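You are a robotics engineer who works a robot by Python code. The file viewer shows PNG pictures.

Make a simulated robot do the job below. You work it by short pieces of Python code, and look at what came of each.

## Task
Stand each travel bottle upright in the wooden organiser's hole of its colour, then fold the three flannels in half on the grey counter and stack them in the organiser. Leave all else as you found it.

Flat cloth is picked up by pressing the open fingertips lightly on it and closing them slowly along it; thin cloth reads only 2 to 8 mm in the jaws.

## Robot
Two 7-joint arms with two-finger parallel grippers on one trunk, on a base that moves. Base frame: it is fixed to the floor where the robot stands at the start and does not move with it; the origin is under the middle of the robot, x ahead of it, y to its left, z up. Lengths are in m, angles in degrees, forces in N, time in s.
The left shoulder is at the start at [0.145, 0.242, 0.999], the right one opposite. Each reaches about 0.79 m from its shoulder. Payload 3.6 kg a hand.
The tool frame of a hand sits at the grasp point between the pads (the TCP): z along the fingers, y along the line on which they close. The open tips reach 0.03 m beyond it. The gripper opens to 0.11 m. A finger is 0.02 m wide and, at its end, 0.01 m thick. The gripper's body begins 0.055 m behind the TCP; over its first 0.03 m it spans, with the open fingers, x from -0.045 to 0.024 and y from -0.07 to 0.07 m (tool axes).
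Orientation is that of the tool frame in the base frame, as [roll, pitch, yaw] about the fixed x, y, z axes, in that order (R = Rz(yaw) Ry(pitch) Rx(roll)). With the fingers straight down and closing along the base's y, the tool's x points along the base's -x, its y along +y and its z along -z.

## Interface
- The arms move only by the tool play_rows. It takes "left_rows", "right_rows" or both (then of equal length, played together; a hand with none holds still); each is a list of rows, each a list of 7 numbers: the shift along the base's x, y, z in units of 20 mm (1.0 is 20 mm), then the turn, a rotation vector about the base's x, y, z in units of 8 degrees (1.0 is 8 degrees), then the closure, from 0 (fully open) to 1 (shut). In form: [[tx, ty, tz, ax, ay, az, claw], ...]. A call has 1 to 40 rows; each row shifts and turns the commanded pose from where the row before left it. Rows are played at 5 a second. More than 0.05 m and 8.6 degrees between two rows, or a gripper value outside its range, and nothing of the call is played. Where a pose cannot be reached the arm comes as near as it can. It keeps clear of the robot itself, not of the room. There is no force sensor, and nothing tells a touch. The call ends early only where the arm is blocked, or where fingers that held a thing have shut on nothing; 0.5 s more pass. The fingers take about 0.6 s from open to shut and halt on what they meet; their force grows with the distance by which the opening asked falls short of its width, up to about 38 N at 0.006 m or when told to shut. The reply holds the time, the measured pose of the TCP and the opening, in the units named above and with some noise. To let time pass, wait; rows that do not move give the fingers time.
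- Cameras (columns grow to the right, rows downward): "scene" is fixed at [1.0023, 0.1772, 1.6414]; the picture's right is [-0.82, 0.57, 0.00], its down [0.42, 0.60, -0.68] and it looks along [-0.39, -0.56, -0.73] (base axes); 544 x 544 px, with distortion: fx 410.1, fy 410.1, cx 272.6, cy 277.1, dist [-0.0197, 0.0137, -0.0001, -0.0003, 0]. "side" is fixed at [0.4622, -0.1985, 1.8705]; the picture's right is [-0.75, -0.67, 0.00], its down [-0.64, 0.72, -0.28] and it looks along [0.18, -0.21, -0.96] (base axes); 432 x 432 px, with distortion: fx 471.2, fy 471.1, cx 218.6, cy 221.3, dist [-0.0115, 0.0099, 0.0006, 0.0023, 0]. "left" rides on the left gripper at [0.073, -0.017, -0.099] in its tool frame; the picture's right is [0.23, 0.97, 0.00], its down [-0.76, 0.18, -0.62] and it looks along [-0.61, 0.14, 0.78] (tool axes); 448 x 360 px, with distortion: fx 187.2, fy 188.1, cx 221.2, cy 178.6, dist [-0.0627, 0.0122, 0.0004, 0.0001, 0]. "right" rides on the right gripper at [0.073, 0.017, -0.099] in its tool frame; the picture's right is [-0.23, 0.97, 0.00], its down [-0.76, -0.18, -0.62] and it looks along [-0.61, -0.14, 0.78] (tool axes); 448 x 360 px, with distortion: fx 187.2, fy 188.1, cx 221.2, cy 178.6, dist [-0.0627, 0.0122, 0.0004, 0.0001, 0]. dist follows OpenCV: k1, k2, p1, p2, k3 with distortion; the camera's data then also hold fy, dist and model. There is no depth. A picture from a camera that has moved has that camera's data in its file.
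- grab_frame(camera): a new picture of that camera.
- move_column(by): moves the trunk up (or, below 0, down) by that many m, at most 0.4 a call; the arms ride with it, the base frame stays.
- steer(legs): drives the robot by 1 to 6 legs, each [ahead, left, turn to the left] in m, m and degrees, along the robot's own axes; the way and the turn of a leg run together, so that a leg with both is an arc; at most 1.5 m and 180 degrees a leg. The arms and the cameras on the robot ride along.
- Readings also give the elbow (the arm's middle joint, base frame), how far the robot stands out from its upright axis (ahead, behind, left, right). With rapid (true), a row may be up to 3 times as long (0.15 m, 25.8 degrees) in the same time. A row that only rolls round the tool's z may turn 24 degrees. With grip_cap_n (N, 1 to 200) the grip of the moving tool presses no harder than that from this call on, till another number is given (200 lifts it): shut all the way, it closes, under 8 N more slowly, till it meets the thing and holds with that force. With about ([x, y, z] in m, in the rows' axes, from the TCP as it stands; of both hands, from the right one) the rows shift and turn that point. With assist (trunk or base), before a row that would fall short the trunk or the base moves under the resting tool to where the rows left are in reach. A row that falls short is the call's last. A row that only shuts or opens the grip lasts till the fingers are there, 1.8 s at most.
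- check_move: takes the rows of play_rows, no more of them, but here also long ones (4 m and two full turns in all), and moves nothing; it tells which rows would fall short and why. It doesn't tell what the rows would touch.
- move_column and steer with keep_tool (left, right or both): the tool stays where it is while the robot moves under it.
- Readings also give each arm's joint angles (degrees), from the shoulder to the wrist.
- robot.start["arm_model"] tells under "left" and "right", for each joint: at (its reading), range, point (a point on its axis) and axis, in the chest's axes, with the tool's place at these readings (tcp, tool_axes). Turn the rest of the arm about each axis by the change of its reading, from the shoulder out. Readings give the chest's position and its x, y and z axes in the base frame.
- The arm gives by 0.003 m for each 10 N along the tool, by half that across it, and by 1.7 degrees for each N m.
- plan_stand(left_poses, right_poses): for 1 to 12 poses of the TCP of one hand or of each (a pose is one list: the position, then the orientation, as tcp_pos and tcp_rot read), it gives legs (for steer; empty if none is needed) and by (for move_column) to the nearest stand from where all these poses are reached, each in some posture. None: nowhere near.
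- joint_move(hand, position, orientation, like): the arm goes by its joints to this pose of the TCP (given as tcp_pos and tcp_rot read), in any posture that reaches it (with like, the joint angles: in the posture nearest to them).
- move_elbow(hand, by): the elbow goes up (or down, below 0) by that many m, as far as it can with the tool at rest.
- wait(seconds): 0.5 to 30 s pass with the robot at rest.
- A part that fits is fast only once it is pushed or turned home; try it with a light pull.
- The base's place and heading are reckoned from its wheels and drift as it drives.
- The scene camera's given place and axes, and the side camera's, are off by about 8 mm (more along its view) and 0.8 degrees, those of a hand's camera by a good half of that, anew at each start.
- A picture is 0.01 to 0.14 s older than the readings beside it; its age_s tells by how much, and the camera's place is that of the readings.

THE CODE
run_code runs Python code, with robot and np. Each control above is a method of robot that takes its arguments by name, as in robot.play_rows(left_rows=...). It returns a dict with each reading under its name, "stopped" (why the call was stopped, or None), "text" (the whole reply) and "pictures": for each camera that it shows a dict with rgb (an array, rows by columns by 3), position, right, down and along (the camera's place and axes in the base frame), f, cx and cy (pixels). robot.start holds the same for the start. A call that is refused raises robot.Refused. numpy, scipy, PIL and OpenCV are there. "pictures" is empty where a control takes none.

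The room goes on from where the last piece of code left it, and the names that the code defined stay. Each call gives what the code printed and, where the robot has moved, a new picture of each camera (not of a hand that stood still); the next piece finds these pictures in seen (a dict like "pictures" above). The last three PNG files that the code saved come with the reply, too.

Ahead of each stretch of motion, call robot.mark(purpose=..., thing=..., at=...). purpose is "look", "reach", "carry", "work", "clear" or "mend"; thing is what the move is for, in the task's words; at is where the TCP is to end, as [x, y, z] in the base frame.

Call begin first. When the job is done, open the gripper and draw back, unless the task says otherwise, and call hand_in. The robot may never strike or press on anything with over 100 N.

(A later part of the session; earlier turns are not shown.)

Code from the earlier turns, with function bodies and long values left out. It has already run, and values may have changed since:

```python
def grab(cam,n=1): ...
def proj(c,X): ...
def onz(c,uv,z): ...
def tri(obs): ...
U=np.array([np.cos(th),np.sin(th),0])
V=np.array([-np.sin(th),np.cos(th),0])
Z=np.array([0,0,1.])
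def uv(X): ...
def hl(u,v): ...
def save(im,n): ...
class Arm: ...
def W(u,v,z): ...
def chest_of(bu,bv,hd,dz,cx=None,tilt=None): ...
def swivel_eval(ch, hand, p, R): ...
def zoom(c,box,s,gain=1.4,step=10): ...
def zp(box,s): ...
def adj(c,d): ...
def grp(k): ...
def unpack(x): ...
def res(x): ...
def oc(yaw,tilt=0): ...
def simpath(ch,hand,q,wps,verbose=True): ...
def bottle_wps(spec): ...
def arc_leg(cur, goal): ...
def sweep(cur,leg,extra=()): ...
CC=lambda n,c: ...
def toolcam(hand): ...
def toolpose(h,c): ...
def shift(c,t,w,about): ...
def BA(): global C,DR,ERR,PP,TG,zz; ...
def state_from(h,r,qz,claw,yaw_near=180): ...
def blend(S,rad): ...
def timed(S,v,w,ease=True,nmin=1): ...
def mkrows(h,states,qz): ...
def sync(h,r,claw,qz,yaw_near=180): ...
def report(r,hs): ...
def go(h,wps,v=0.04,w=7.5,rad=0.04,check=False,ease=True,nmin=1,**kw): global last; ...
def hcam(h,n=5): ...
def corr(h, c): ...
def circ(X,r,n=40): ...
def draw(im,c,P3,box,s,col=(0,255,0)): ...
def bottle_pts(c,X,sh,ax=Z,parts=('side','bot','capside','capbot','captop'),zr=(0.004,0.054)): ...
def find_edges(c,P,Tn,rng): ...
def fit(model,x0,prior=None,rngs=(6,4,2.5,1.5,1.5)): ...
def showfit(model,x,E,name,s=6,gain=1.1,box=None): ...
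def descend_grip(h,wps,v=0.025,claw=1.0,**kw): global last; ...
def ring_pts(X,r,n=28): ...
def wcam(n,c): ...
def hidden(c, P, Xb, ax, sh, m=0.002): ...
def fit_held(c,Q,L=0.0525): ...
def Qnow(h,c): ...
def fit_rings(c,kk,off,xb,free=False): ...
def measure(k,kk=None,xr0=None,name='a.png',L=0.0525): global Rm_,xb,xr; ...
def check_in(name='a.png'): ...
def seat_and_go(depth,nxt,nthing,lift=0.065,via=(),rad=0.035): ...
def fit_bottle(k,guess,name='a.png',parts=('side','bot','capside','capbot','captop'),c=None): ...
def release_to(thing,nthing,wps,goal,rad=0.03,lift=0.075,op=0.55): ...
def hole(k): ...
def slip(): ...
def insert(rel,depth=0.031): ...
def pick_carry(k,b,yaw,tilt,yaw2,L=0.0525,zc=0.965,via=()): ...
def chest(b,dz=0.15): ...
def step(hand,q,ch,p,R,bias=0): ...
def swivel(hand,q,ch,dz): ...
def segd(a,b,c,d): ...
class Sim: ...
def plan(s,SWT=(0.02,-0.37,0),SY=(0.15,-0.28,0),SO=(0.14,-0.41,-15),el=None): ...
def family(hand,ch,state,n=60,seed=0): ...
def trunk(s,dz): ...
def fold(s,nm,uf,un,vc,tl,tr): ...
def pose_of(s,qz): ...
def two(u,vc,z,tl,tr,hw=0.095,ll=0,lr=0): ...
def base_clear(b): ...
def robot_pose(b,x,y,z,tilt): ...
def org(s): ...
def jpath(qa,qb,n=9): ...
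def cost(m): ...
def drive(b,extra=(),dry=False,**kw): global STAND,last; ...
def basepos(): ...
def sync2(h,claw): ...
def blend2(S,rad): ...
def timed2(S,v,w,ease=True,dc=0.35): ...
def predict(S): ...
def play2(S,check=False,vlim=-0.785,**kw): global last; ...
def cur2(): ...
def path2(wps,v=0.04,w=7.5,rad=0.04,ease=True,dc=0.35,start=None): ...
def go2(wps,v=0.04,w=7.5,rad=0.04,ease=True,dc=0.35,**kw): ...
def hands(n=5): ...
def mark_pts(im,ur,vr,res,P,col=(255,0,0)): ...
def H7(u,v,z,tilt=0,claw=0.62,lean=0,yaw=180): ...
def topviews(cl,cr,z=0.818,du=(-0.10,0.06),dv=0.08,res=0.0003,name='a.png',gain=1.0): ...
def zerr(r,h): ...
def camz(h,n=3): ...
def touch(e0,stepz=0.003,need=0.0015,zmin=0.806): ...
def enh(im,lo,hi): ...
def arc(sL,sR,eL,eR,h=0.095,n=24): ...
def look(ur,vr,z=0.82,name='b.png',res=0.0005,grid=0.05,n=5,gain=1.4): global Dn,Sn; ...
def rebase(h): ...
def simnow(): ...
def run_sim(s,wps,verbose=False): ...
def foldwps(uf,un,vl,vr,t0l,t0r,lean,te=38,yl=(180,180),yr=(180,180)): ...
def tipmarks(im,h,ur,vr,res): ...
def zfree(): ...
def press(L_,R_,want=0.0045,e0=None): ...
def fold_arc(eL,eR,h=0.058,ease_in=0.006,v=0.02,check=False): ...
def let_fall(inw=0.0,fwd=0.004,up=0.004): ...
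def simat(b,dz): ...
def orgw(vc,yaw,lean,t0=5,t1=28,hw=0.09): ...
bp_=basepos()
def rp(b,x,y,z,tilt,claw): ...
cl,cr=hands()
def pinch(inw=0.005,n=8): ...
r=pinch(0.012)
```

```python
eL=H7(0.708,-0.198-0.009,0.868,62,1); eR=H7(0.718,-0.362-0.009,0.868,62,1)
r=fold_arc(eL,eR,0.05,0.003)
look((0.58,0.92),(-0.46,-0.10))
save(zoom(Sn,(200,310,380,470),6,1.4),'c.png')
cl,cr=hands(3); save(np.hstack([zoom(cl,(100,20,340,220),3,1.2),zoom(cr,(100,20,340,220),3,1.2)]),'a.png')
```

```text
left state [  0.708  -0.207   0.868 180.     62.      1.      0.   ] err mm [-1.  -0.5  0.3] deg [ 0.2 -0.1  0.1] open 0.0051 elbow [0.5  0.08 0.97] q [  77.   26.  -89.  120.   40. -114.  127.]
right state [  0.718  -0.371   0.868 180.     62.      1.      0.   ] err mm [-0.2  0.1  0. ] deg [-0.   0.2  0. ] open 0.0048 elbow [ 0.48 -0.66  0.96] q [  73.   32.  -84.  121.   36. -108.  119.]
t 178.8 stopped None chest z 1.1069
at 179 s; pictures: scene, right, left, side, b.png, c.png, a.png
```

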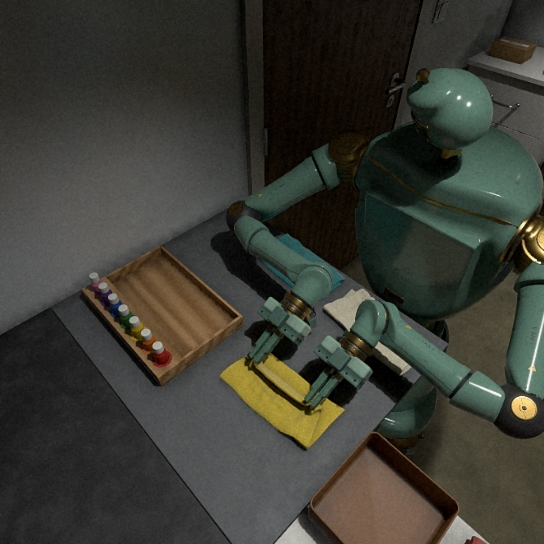

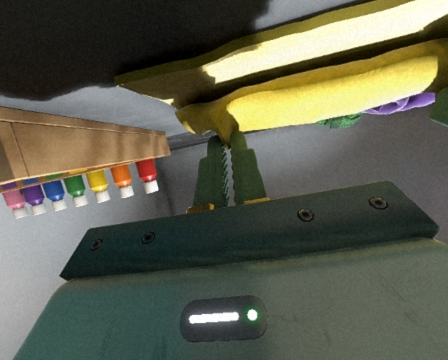

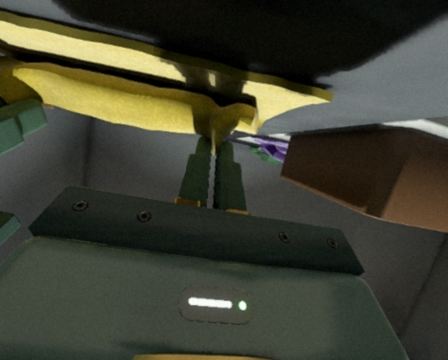

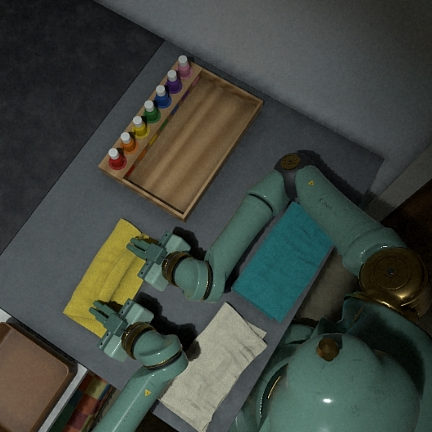

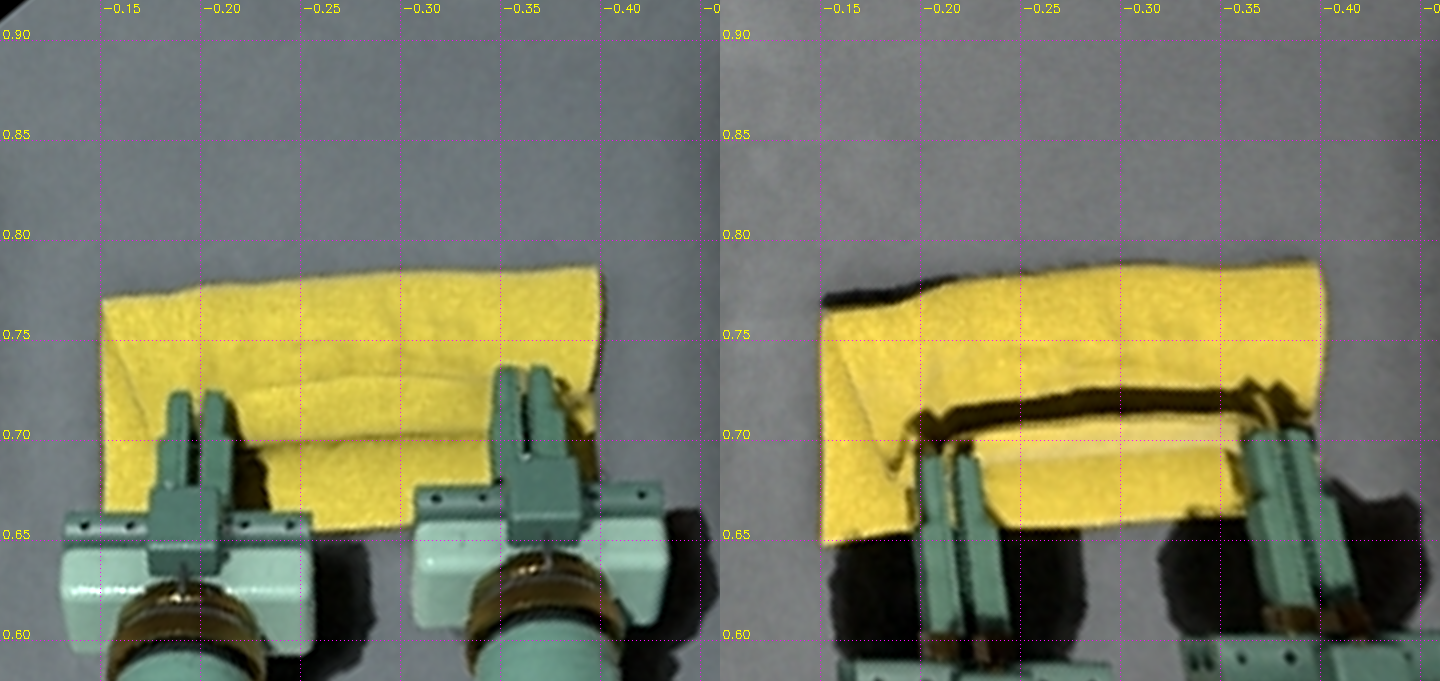

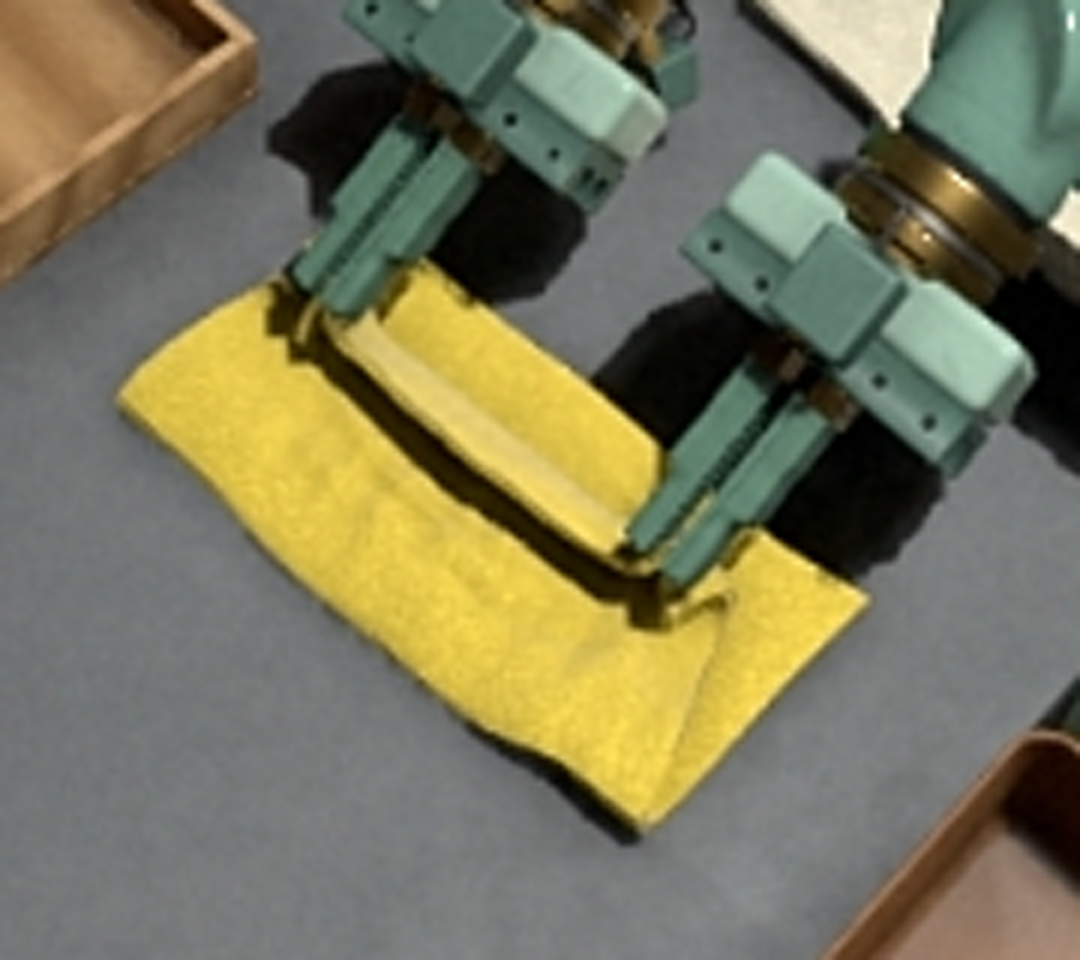

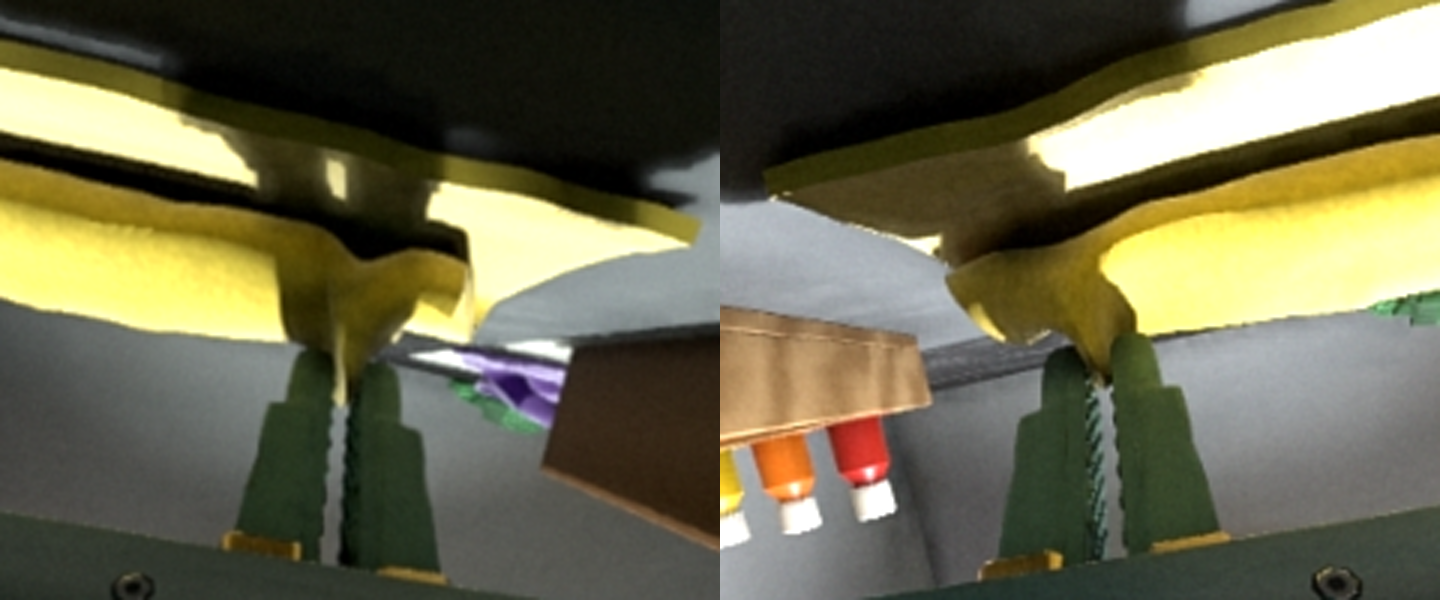

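```python
robot.mark(purpose='clear',thing='yellow flannel',at=[float(a) for a in W(0.655,-0.365,0.93)])
S=[np.r_[H7(0.706,-0.205,0.876,67,1),H7(0.716,-0.366,0.876,67,1)],
   np.r_[H7(0.701,-0.204,0.884,72,1),H7(0.712,-0.364,0.884,72,1)],
   np.r_[H7(0.688,-0.204,0.890,72,0.65),H7(0.699,-0.364,0.890,72,0.65)],
   np.r_[H7(0.678,-0.202,0.903,67,0.6),H7(0.688,-0.367,0.903,67,0.6)],
   np.r_[H7(0.678,-0.198,0.915,60,0.6),H7(0.688,-0.372,0.915,60,0.6)]]
r=play2(np.array(S))
look((0.58,0.92),(-0.46,-0.10))
save(zoom(Sn,(200,310,380,470),6,1.4),'c.png')
```

```text
left state [  0.678  -0.198   0.915 180.     60.      0.6     0.   ] err mm [-0.1 -0.4  0.3] deg [ 0.1  0.2 -0.3] open 0.0444 elbow [0.5  0.09 0.97] q [  75.   27.  -79.  130.   53. -129.  127.]
right state [  0.688  -0.372   0.915 180.     60.      0.6     0.   ] err mm [-0.1 -0.5 -0.3] deg [0.1 0.2 0.2] open 0.0436 elbow [ 0.48 -0.66  0.96] q [  72.   32.  -75.  130.   49. -123.  120.]
t 180.6 stopped None chest z 1.1066
at 181 s; pictures: scene, right, left, side, b.png, c.png
```

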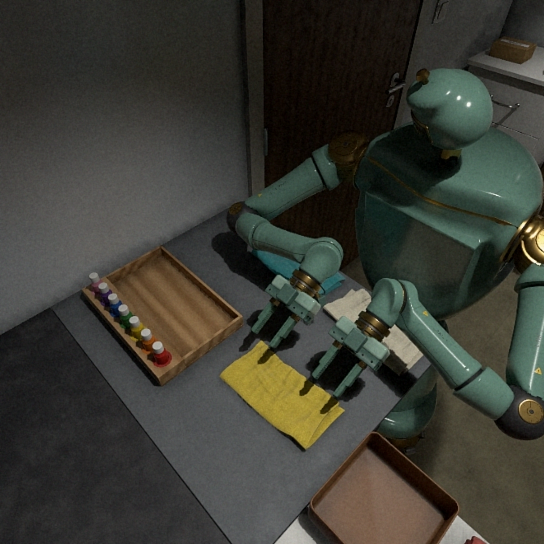

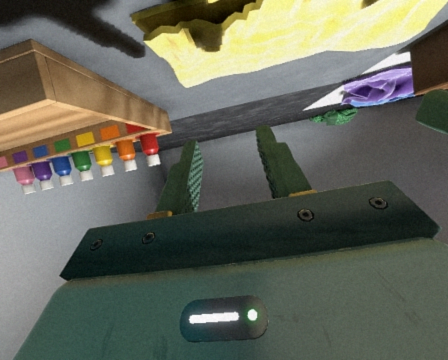

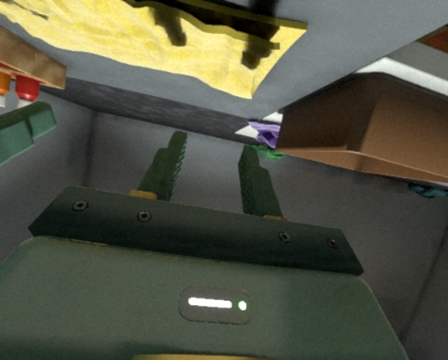

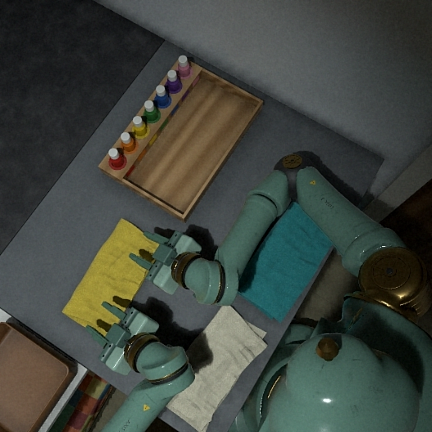

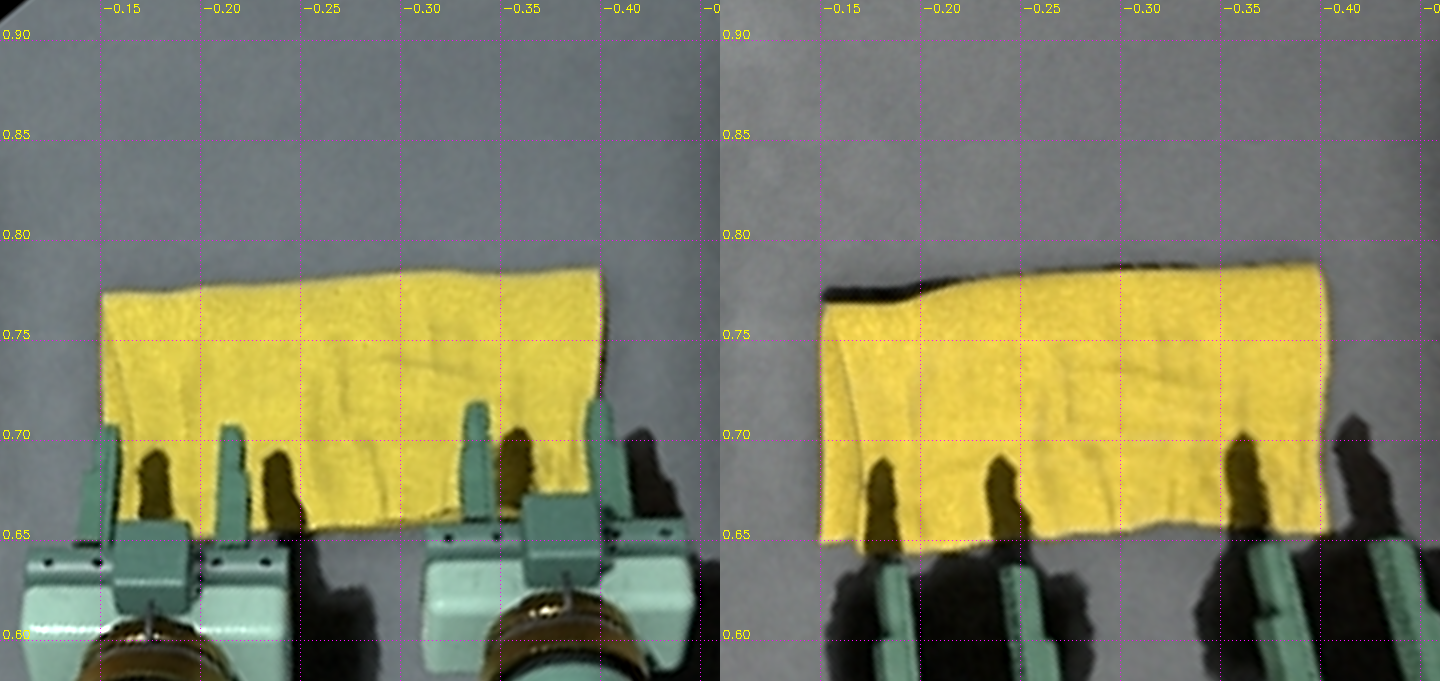

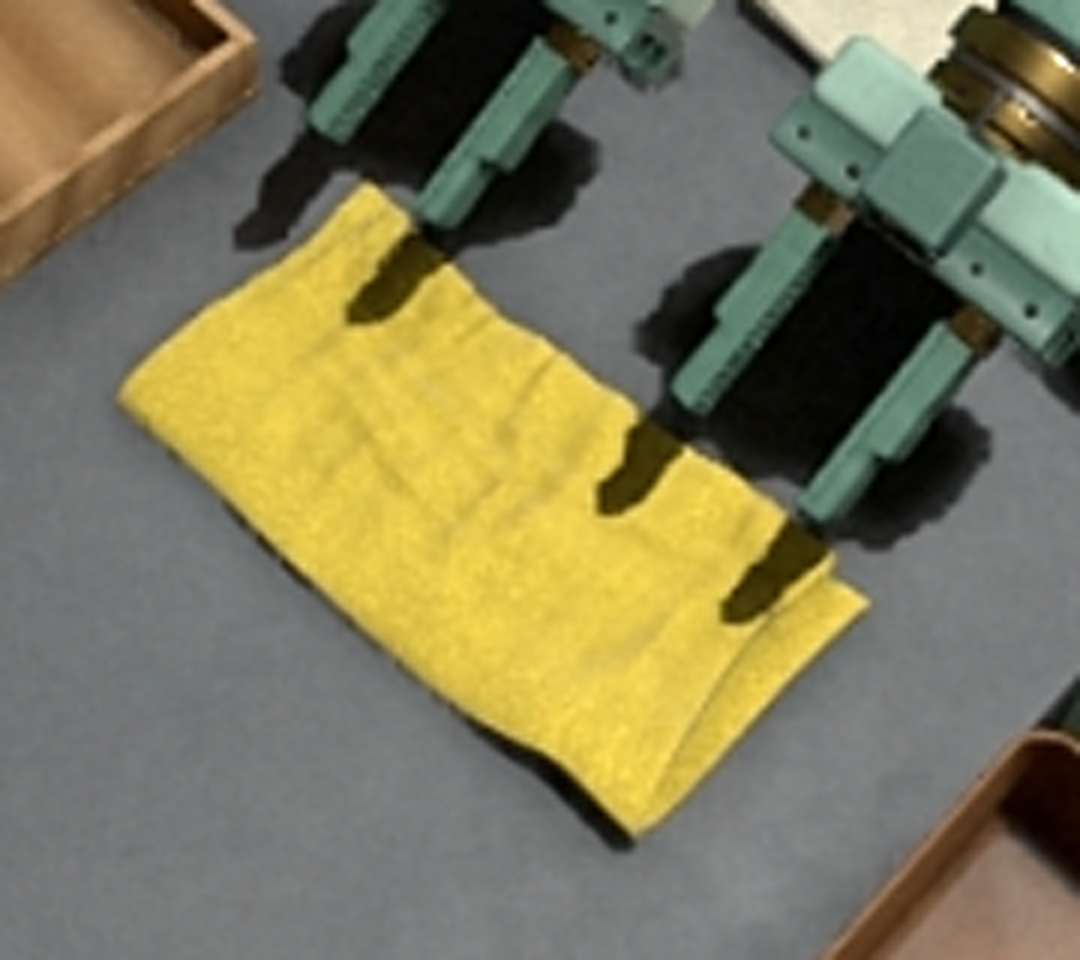

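```python
robot.mark(purpose='reach',thing='yellow flannel',at=[float(a) for a in W(0.775,-0.38,0.86)])
r=go2([(H7(0.75,-0.19,0.90,20,0.59),H7(0.76,-0.38,0.90,20,0.59)),(H7(0.765,-0.19,0.858,6,0.59),H7(0.777,-0.381,0.858,6,0.59))],v=0.03,rad=0.03)
cl,cr=hands(); topviews(cl,cr,z=0.829,gain=1.1)
look((0.30,0.58),(-0.68,-0.08),res=0.0008)
```

```text
left state [  0.765  -0.19    0.858 180.      6.      0.59    0.   ] err mm [-0.3 -0.4 -0.3] deg [-0.   0.1  0. ] open 0.0444 elbow [0.54 0.01 1.02] q [  86.   12.  -64.   68.  104. -123.   92.]
right state [  0.777  -0.381   0.858 180.      6.      0.59    0.   ] err mm [-0.2  0.3  0.5] deg [0.  0.3 0.2] open 0.0436 elbow [ 0.54 -0.56  1.02] q [  86.   14.  -62.   66.  103. -123.   87.]
t 182.7 stopped None chest z 1.1067
at 183 s; pictures: scene, right, left, side, a.png, b.png
```

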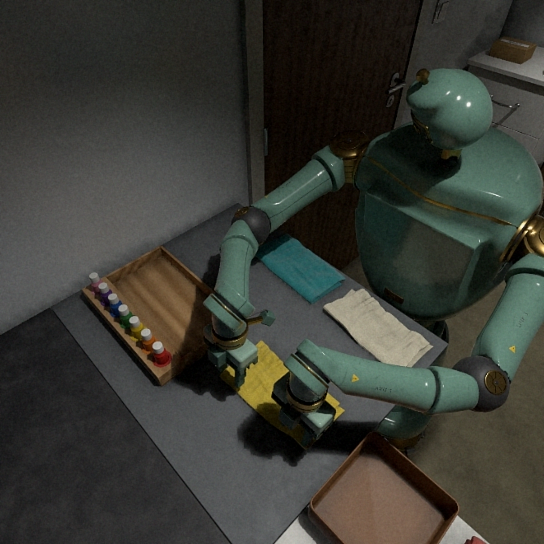

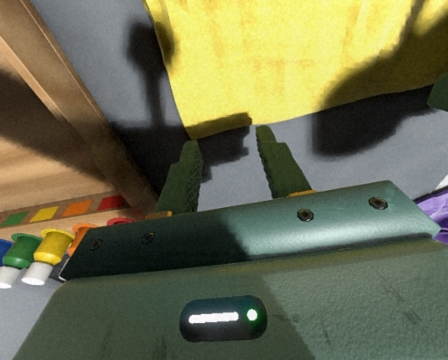

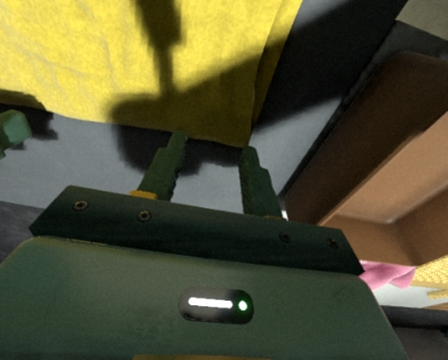

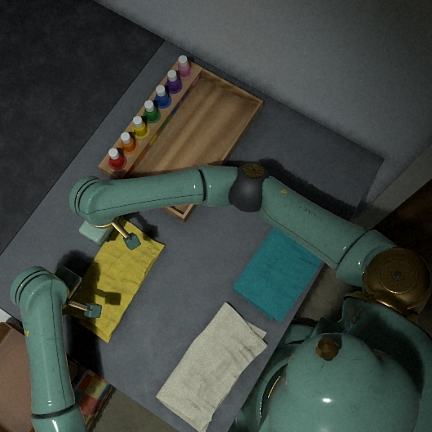

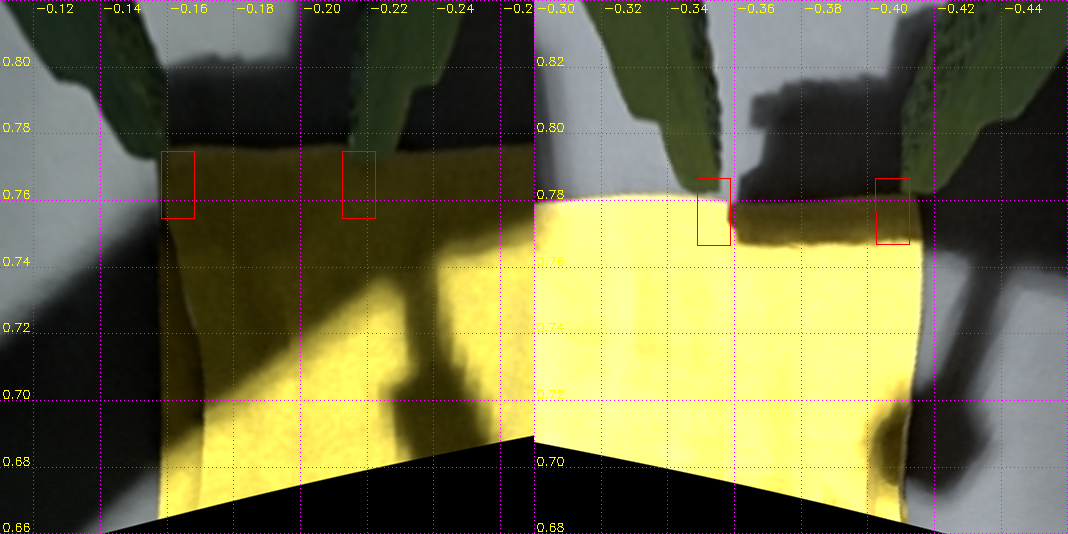

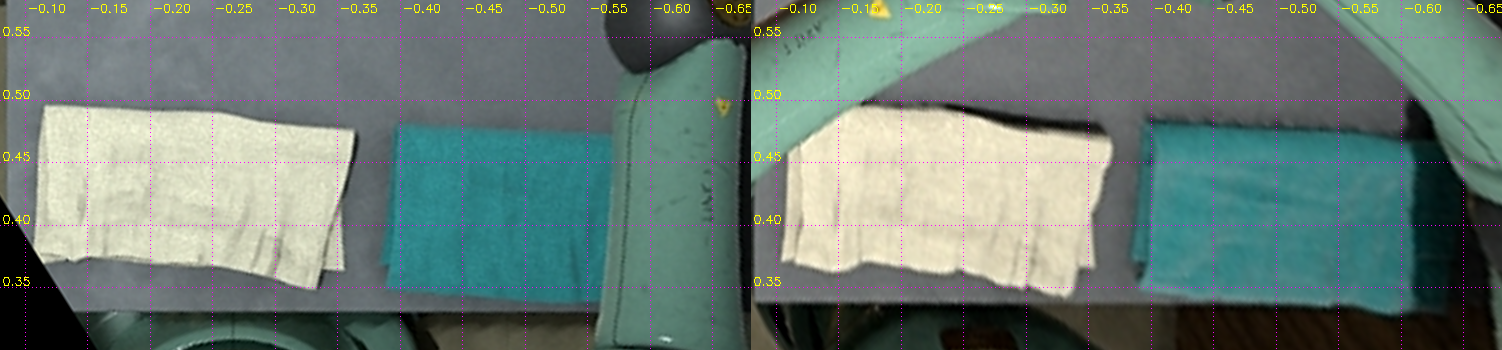

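```python
press(H7(0.765,-0.192,0.8265,6,0.59),H7(0.773,-0.382,0.8265,6,0.59),want=0.0042)
r=pinch(0.011)
```

```text
left state [  0.765   -0.192    0.8265 180.       6.       0.59     0.    ] err mm [ 0.3 -0.4  2.8] deg [ 0.1 -0.2  0.1] open 0.0443 elbow [0.53 0.   1.01] q [  83.   11.  -64.   67.   99. -119.   88.]
right state [  0.773   -0.382    0.8265 180.       6.       0.59     0.    ] err mm [-0.3  0.1  2. ] deg [ 0.  -0.1  0.2] open 0.0436 elbow [ 0.53 -0.57  1.01] q [  82.   14.  -63.   67.   99. -119.   85.]
t 183.8 stopped None chest z 1.107
give mm {'left': 3.1, 'right': 1.5}
left state [  0.765   -0.192    0.8254 180.       6.       0.59     0.    ] err mm [-0.1 -0.4  4. ] deg [ 0.2 -0.4  0.1] open 0.0443 elbow [0.53 0.   1.01] q [  83.   12.  -64.   67.   99. -119.   88.]
right state [  0.773   -0.382    0.8238 180.       6.       0.59     0.    ] err mm [-0.2  0.   4.2] deg [-0.  -0.   0.2] open 0.0436 elbow [ 0.53 -0.57  1.01] q [  82.   14.  -63.   67.   99. -119.   85.]
t 184.2 stopped None chest z 1.107
give mm {'left': 4.1, 'right': 3.7}
contact z {'left': 0.8296, 'right': 0.8275}
left state [  0.765   -0.203    0.8254 180.       6.       1.       0.    ] err mm [-0.8  1.2  4. ] deg [ 0.6 -0.2  0.1] open 0.0073 elbow [ 0.53 -0.    1.01] q [  84.   10.  -65.   66.   98. -119.   89.]
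right state [  0.773   -0.371    0.8238 180.       6.       1.       0.    ] err mm [-0.1 -1.   5.4] deg [-0.5 -0.2  0.1] open 0.0083 elbow [ 0.53 -0.56  1.01] q [  83.   12.  -63.   66.   98. -120.   86.]
t 186.2 stopped None chest z 1.1069
at 186 s; pictures: scene, right, left, side, a.png
```

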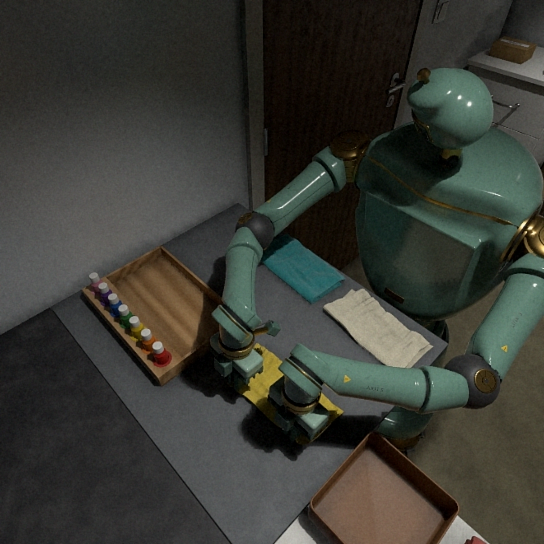

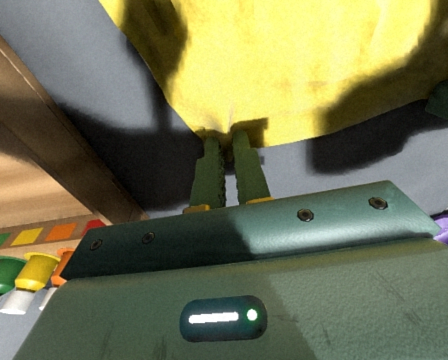

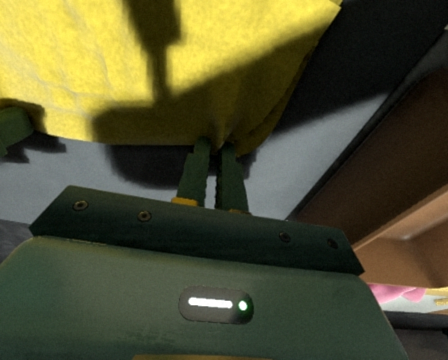

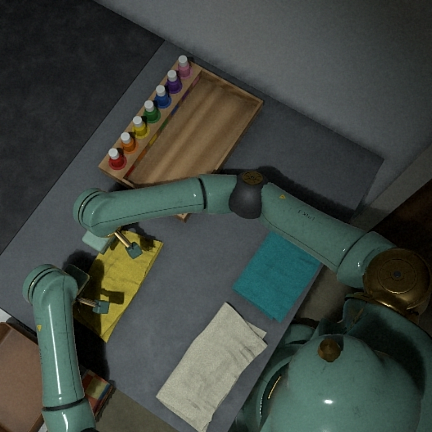

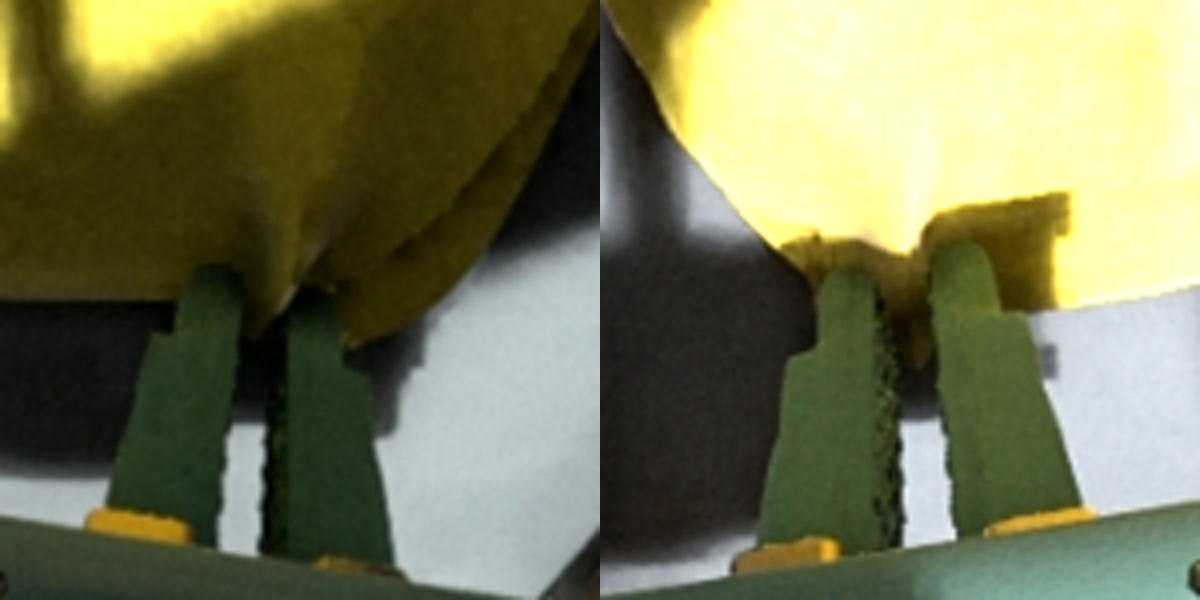

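```python
SO=(0.10,-0.32,-17)
def pair(u,v,z,ang,hw,tilt,lean,claw=1,dyaw=0):
    d=hw*np.array([-np.sin(np.radians(ang)),np.cos(np.radians(ang))])
    return (H7(u+d[0],v+d[1],z,tilt,claw,lean,180+ang+dyaw),H7(u-d[0],v-d[1],z,tilt,claw,lean,180+ang+dyaw))
HW=0.082
up_=pair(0.745,-0.30,0.985,10,HW,12,10,dyaw=-5)
s=simnow(); print(np.round(run_sim(s,[pair(0.735,-0.287,0.90,3,HW,8,2),up_]),3)); s.drive(SO)
print(np.round(run_sim(s,[pair(0.705,-0.635,0.98,0,HW,8,15,dyaw=-5),pair(0.715,-0.635,0.935,0,HW,12,15,dyaw=-5),pair(0.80,-0.635,0.84,0,HW,28,13,dyaw=-5)],True),3))
robot.mark(purpose='carry',thing='yellow flannel',at=[float(a) for a in W(0.79,-0.717,0.865)])
r=go2([pair(0.762,-0.287,0.845,2.7,HW,6,0,dyaw=-2.7),pair(0.735,-0.287,0.91,3,HW,8,2),up_],v=0.025,rad=0.04)
save(zoom(grab('scene',4),(170,250,380,470),5,1.5),'c.png')
```

```text
[ 0.    -0.585 23.36   1.019]
drive     e0.000 vmin -0.72 | el [ 0.58 -0.14  1.08] q [  97   18  -62   86  119 -127  113] | el [ 0.41 -0.72  1.11] q [ 103   15  -71   75  123 -141  103] arms 0.16
          e0.000 vmin -0.73 | el [ 0.55 -0.25  1.09] q [  99   -3  -59   55  104 -116  104] | el [ 0.41 -0.72  1.1 ] q [ 100   15  -61   56  104 -137   69] arms 0.16
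          e0.000 vmin -0.73 | el [ 0.56 -0.24  1.06] q [  94   -1  -62   60   95 -109  102] | el [ 0.4  -0.73  1.06] q [  94   17  -61   61   93 -126   64] arms 0.16
          e0.000 vmin -0.73 | el [ 0.54 -0.26  1.03] q [ 87  -5 -69  45  66 -80  87] | el [ 0.41 -0.7   1.02] q [ 86  10 -62  43  64 -82  40] arms 0.16
[ 0.    -0.733 18.306  1.023]
left state [  0.7308  -0.2192   0.985  185.      12.       1.      10.    ] err mm [-0.  -0.3 -0.1] deg [-0.1  0.  -0. ] open 0.0039 elbow [0.54 0.04 1.08] q [  97.   17.  -62.   85.  118. -126.  112.]
right state [  0.7592  -0.3808   0.985  185.      12.       1.      10.    ] err mm [ 0.8  0.1 -0.3] deg [ 0.   0.1 -0.1] open 0.0079 elbow [ 0.55 -0.57  1.11] q [ 102.   14.  -70.   74.  122. -140.  102.]
t 188.5 stopped None chest z 1.1078
at 190 s; pictures: scene, right, left, side, c.png
```

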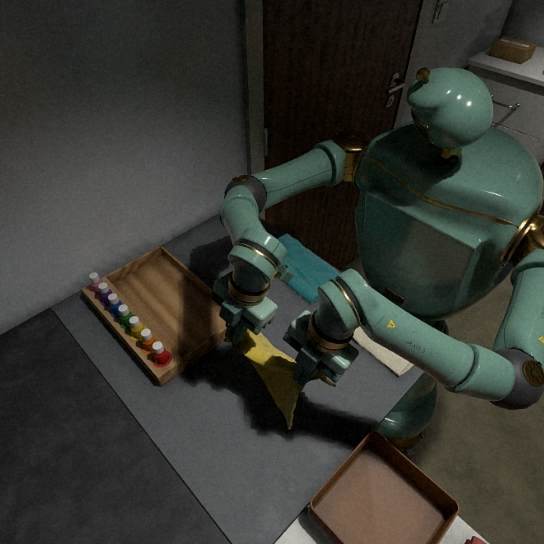

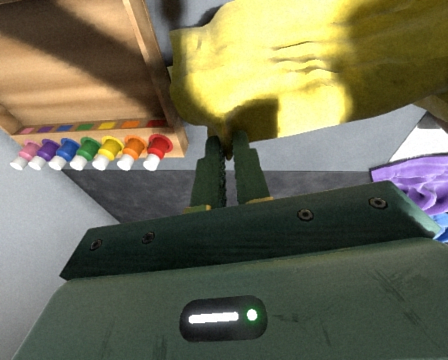

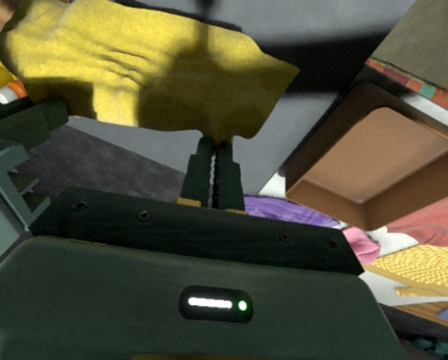

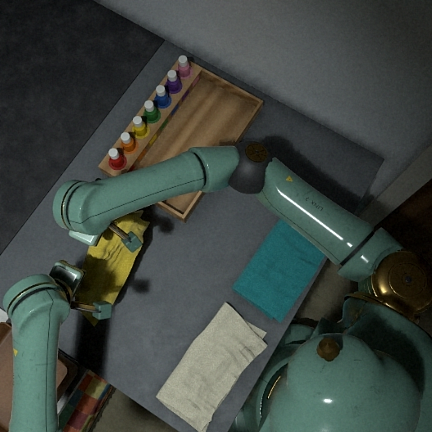

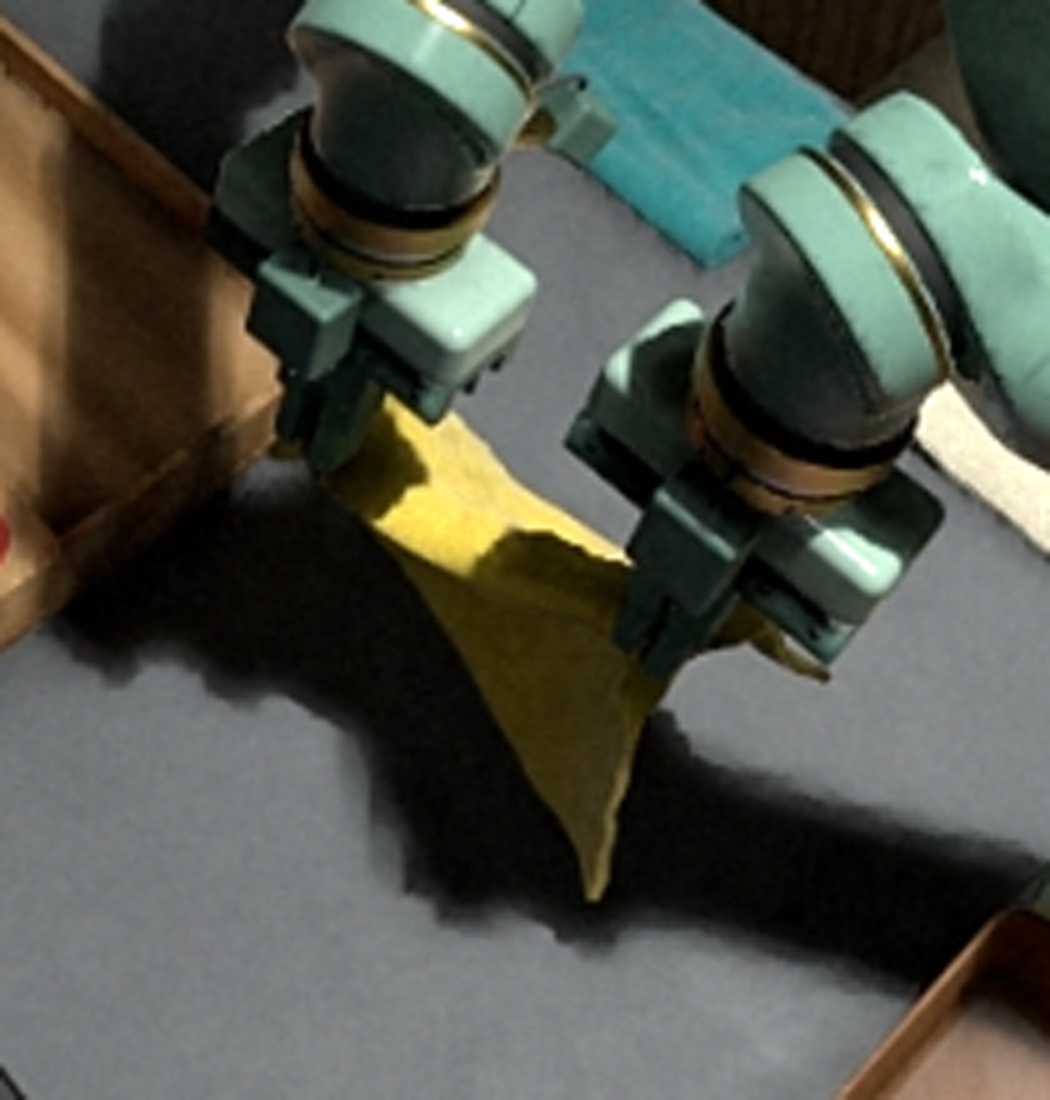

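```python
Sn=grab('scene',6); Dn=grab('side',6); cl,cr=hands(4)
cs=wcam('scene',Sn); cd=wcam('side',Dn); zc_=zp((170,250),5)
for z in(0.82,0.84,0.86,0.88,0.90): 
    X=onz(cs,zc_(595,900),z); print(z,uv(X).round(3),'side px',proj(cd,X).round(),'right px',proj(cr,X+W(0,-0.015,0.008)).round(),'left px',proj(cl,X+W(0,-0.004,0.008)).round())
print('top-left corner',tri([(cs,zc_(830,678)),(cl,(298,70))])[0]@np.array([U,V,Z]).T)
save(np.hstack([zoom(cl,(0,0,448,220),2,1.6),zoom(cr,(0,0,448,220),2,1.2)]),'a.png')
save(zoom(Dn,(40,180,190,350),6,1.6),'b.png')
```

```text
0.82 [ 0.764 -0.203  0.82 ] side px [ 78. 294.] right px [375.  60.] left px [240. 105.]
0.84 [ 0.77  -0.198  0.84 ] side px [ 72. 293.] right px [384.  73.] left px [240. 116.]
0.86 [ 0.777 -0.192  0.86 ] side px [ 65. 293.] right px [394.  86.] left px [240. 128.]
0.88 [ 0.783 -0.187  0.88 ] side px [ 58. 292.] right px [405. 101.] left px [240. 141.]
0.9 [ 0.789 -0.181  0.9  ] side px [ 51. 291.] right px [416. 117.] left px [240. 155.]
top-left corner [ 0.66950554 -0.17574347  0.92106406]
at 190 s; pictures: a.png, b.png
```

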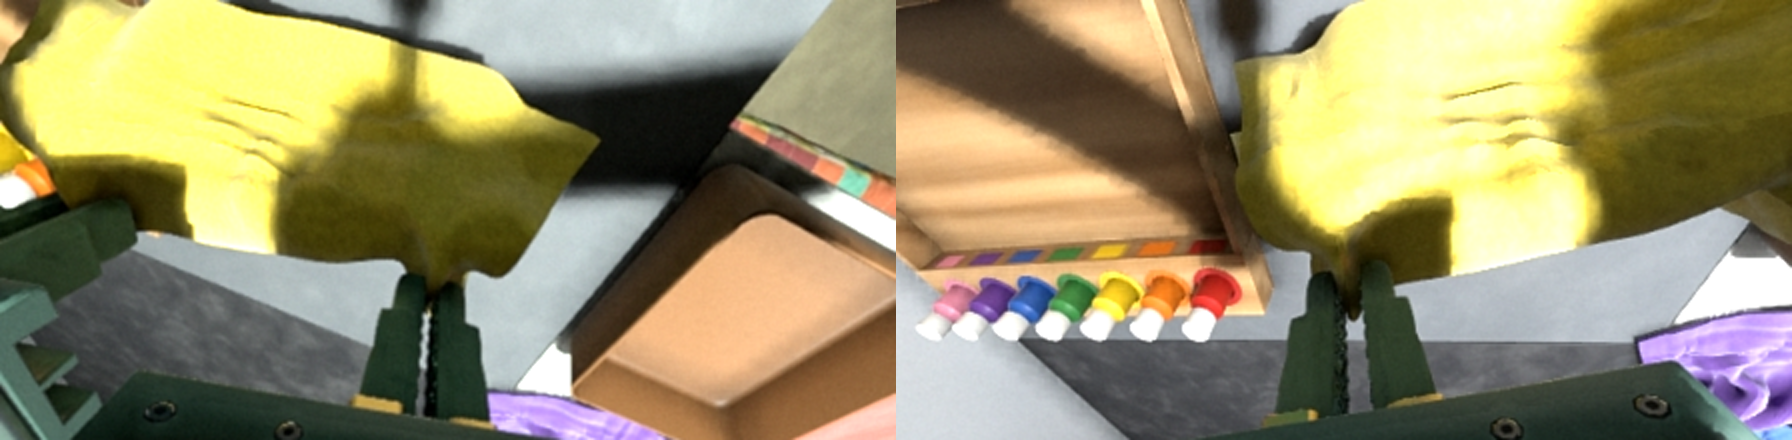

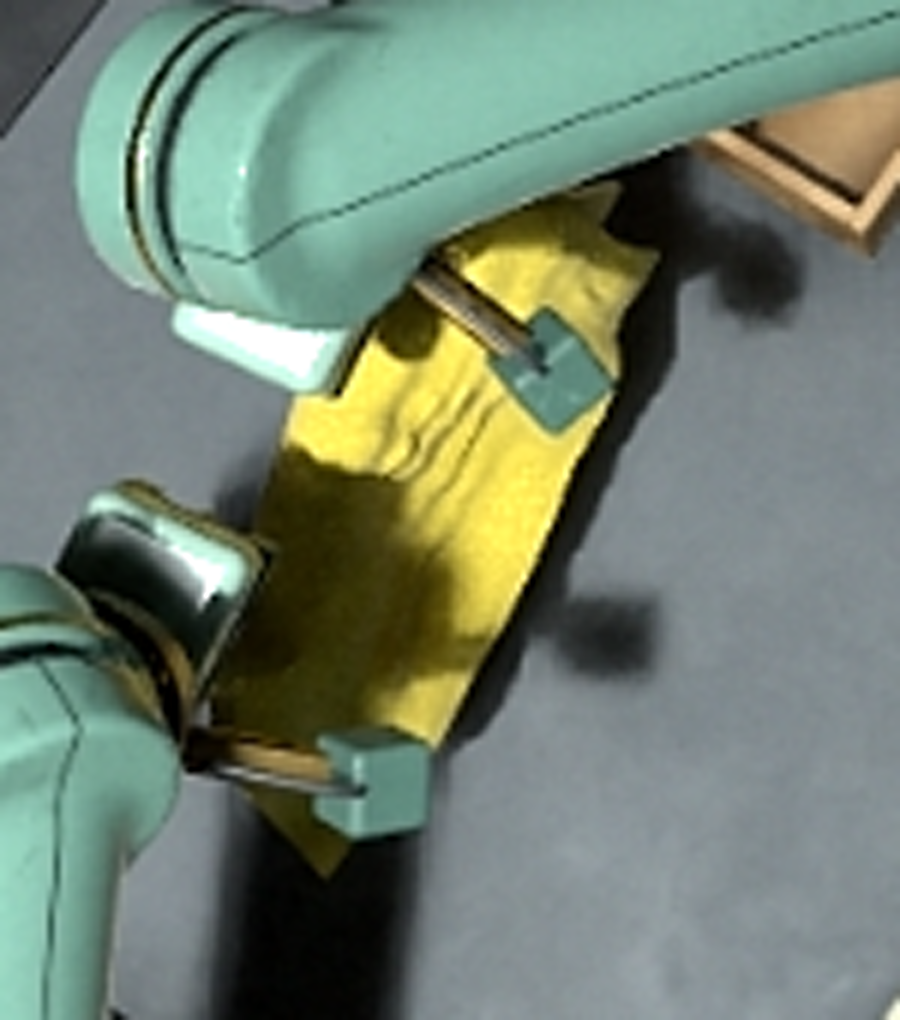

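```python
r=drive(SO)
sync2('left',1); sync2('right',1); print(cur2().round(3))
VC=-0.645
r=go2([pair(0.615,-0.60,0.985,-3,HW,3,13,dyaw=-4),pair(0.595,VC,0.965,0,HW,0,14,dyaw=-4)],v=0.03,rad=0.04)
look((0.48,0.92),(-0.86,-0.42),res=0.0006)
save(zoom(Sn,(90,190,310,370),5,1.7),'c.png')
cl,cr=hands(3); save(np.hstack([zoom(cl,(0,0,448,220),2,1.4),zoom(cr,(0,0,448,220),2,1.4)]),'a.png')
```

```text
leg [ -0.029  -0.051 -17.1  ]
{'bin': 0.084, 'pedal': 0.067, 'leg': 0.032, 'wall': 0.221} min v of extras [np.float64(-0.718)] end [ 0.15 -0.3 ]
base [  0.1   -0.32 -16.7 ] stopped None t 192.0
left [ 0.679 -0.434  1.014] [-169.7, 11.0, 179.5] 0.0036 elbow [ 0.58 -0.14  1.08]
right [ 0.66  -0.596  1.014] [-169.9, 10.9, 179.5] 0.0078 elbow [ 0.41 -0.72  1.11]
[  0.684  -0.44    0.985 168.498   9.097   1.     10.318   0.665  -0.602   0.985 168.547   9.038   1.     10.119]
NOT PLAYED rows 7 every row is in reach | model: right elbow v min -0.807, elbow z min 1.084, err 0.000
at 195 s; pictures: scene, right, left, side, b.png, c.png, a.png
```

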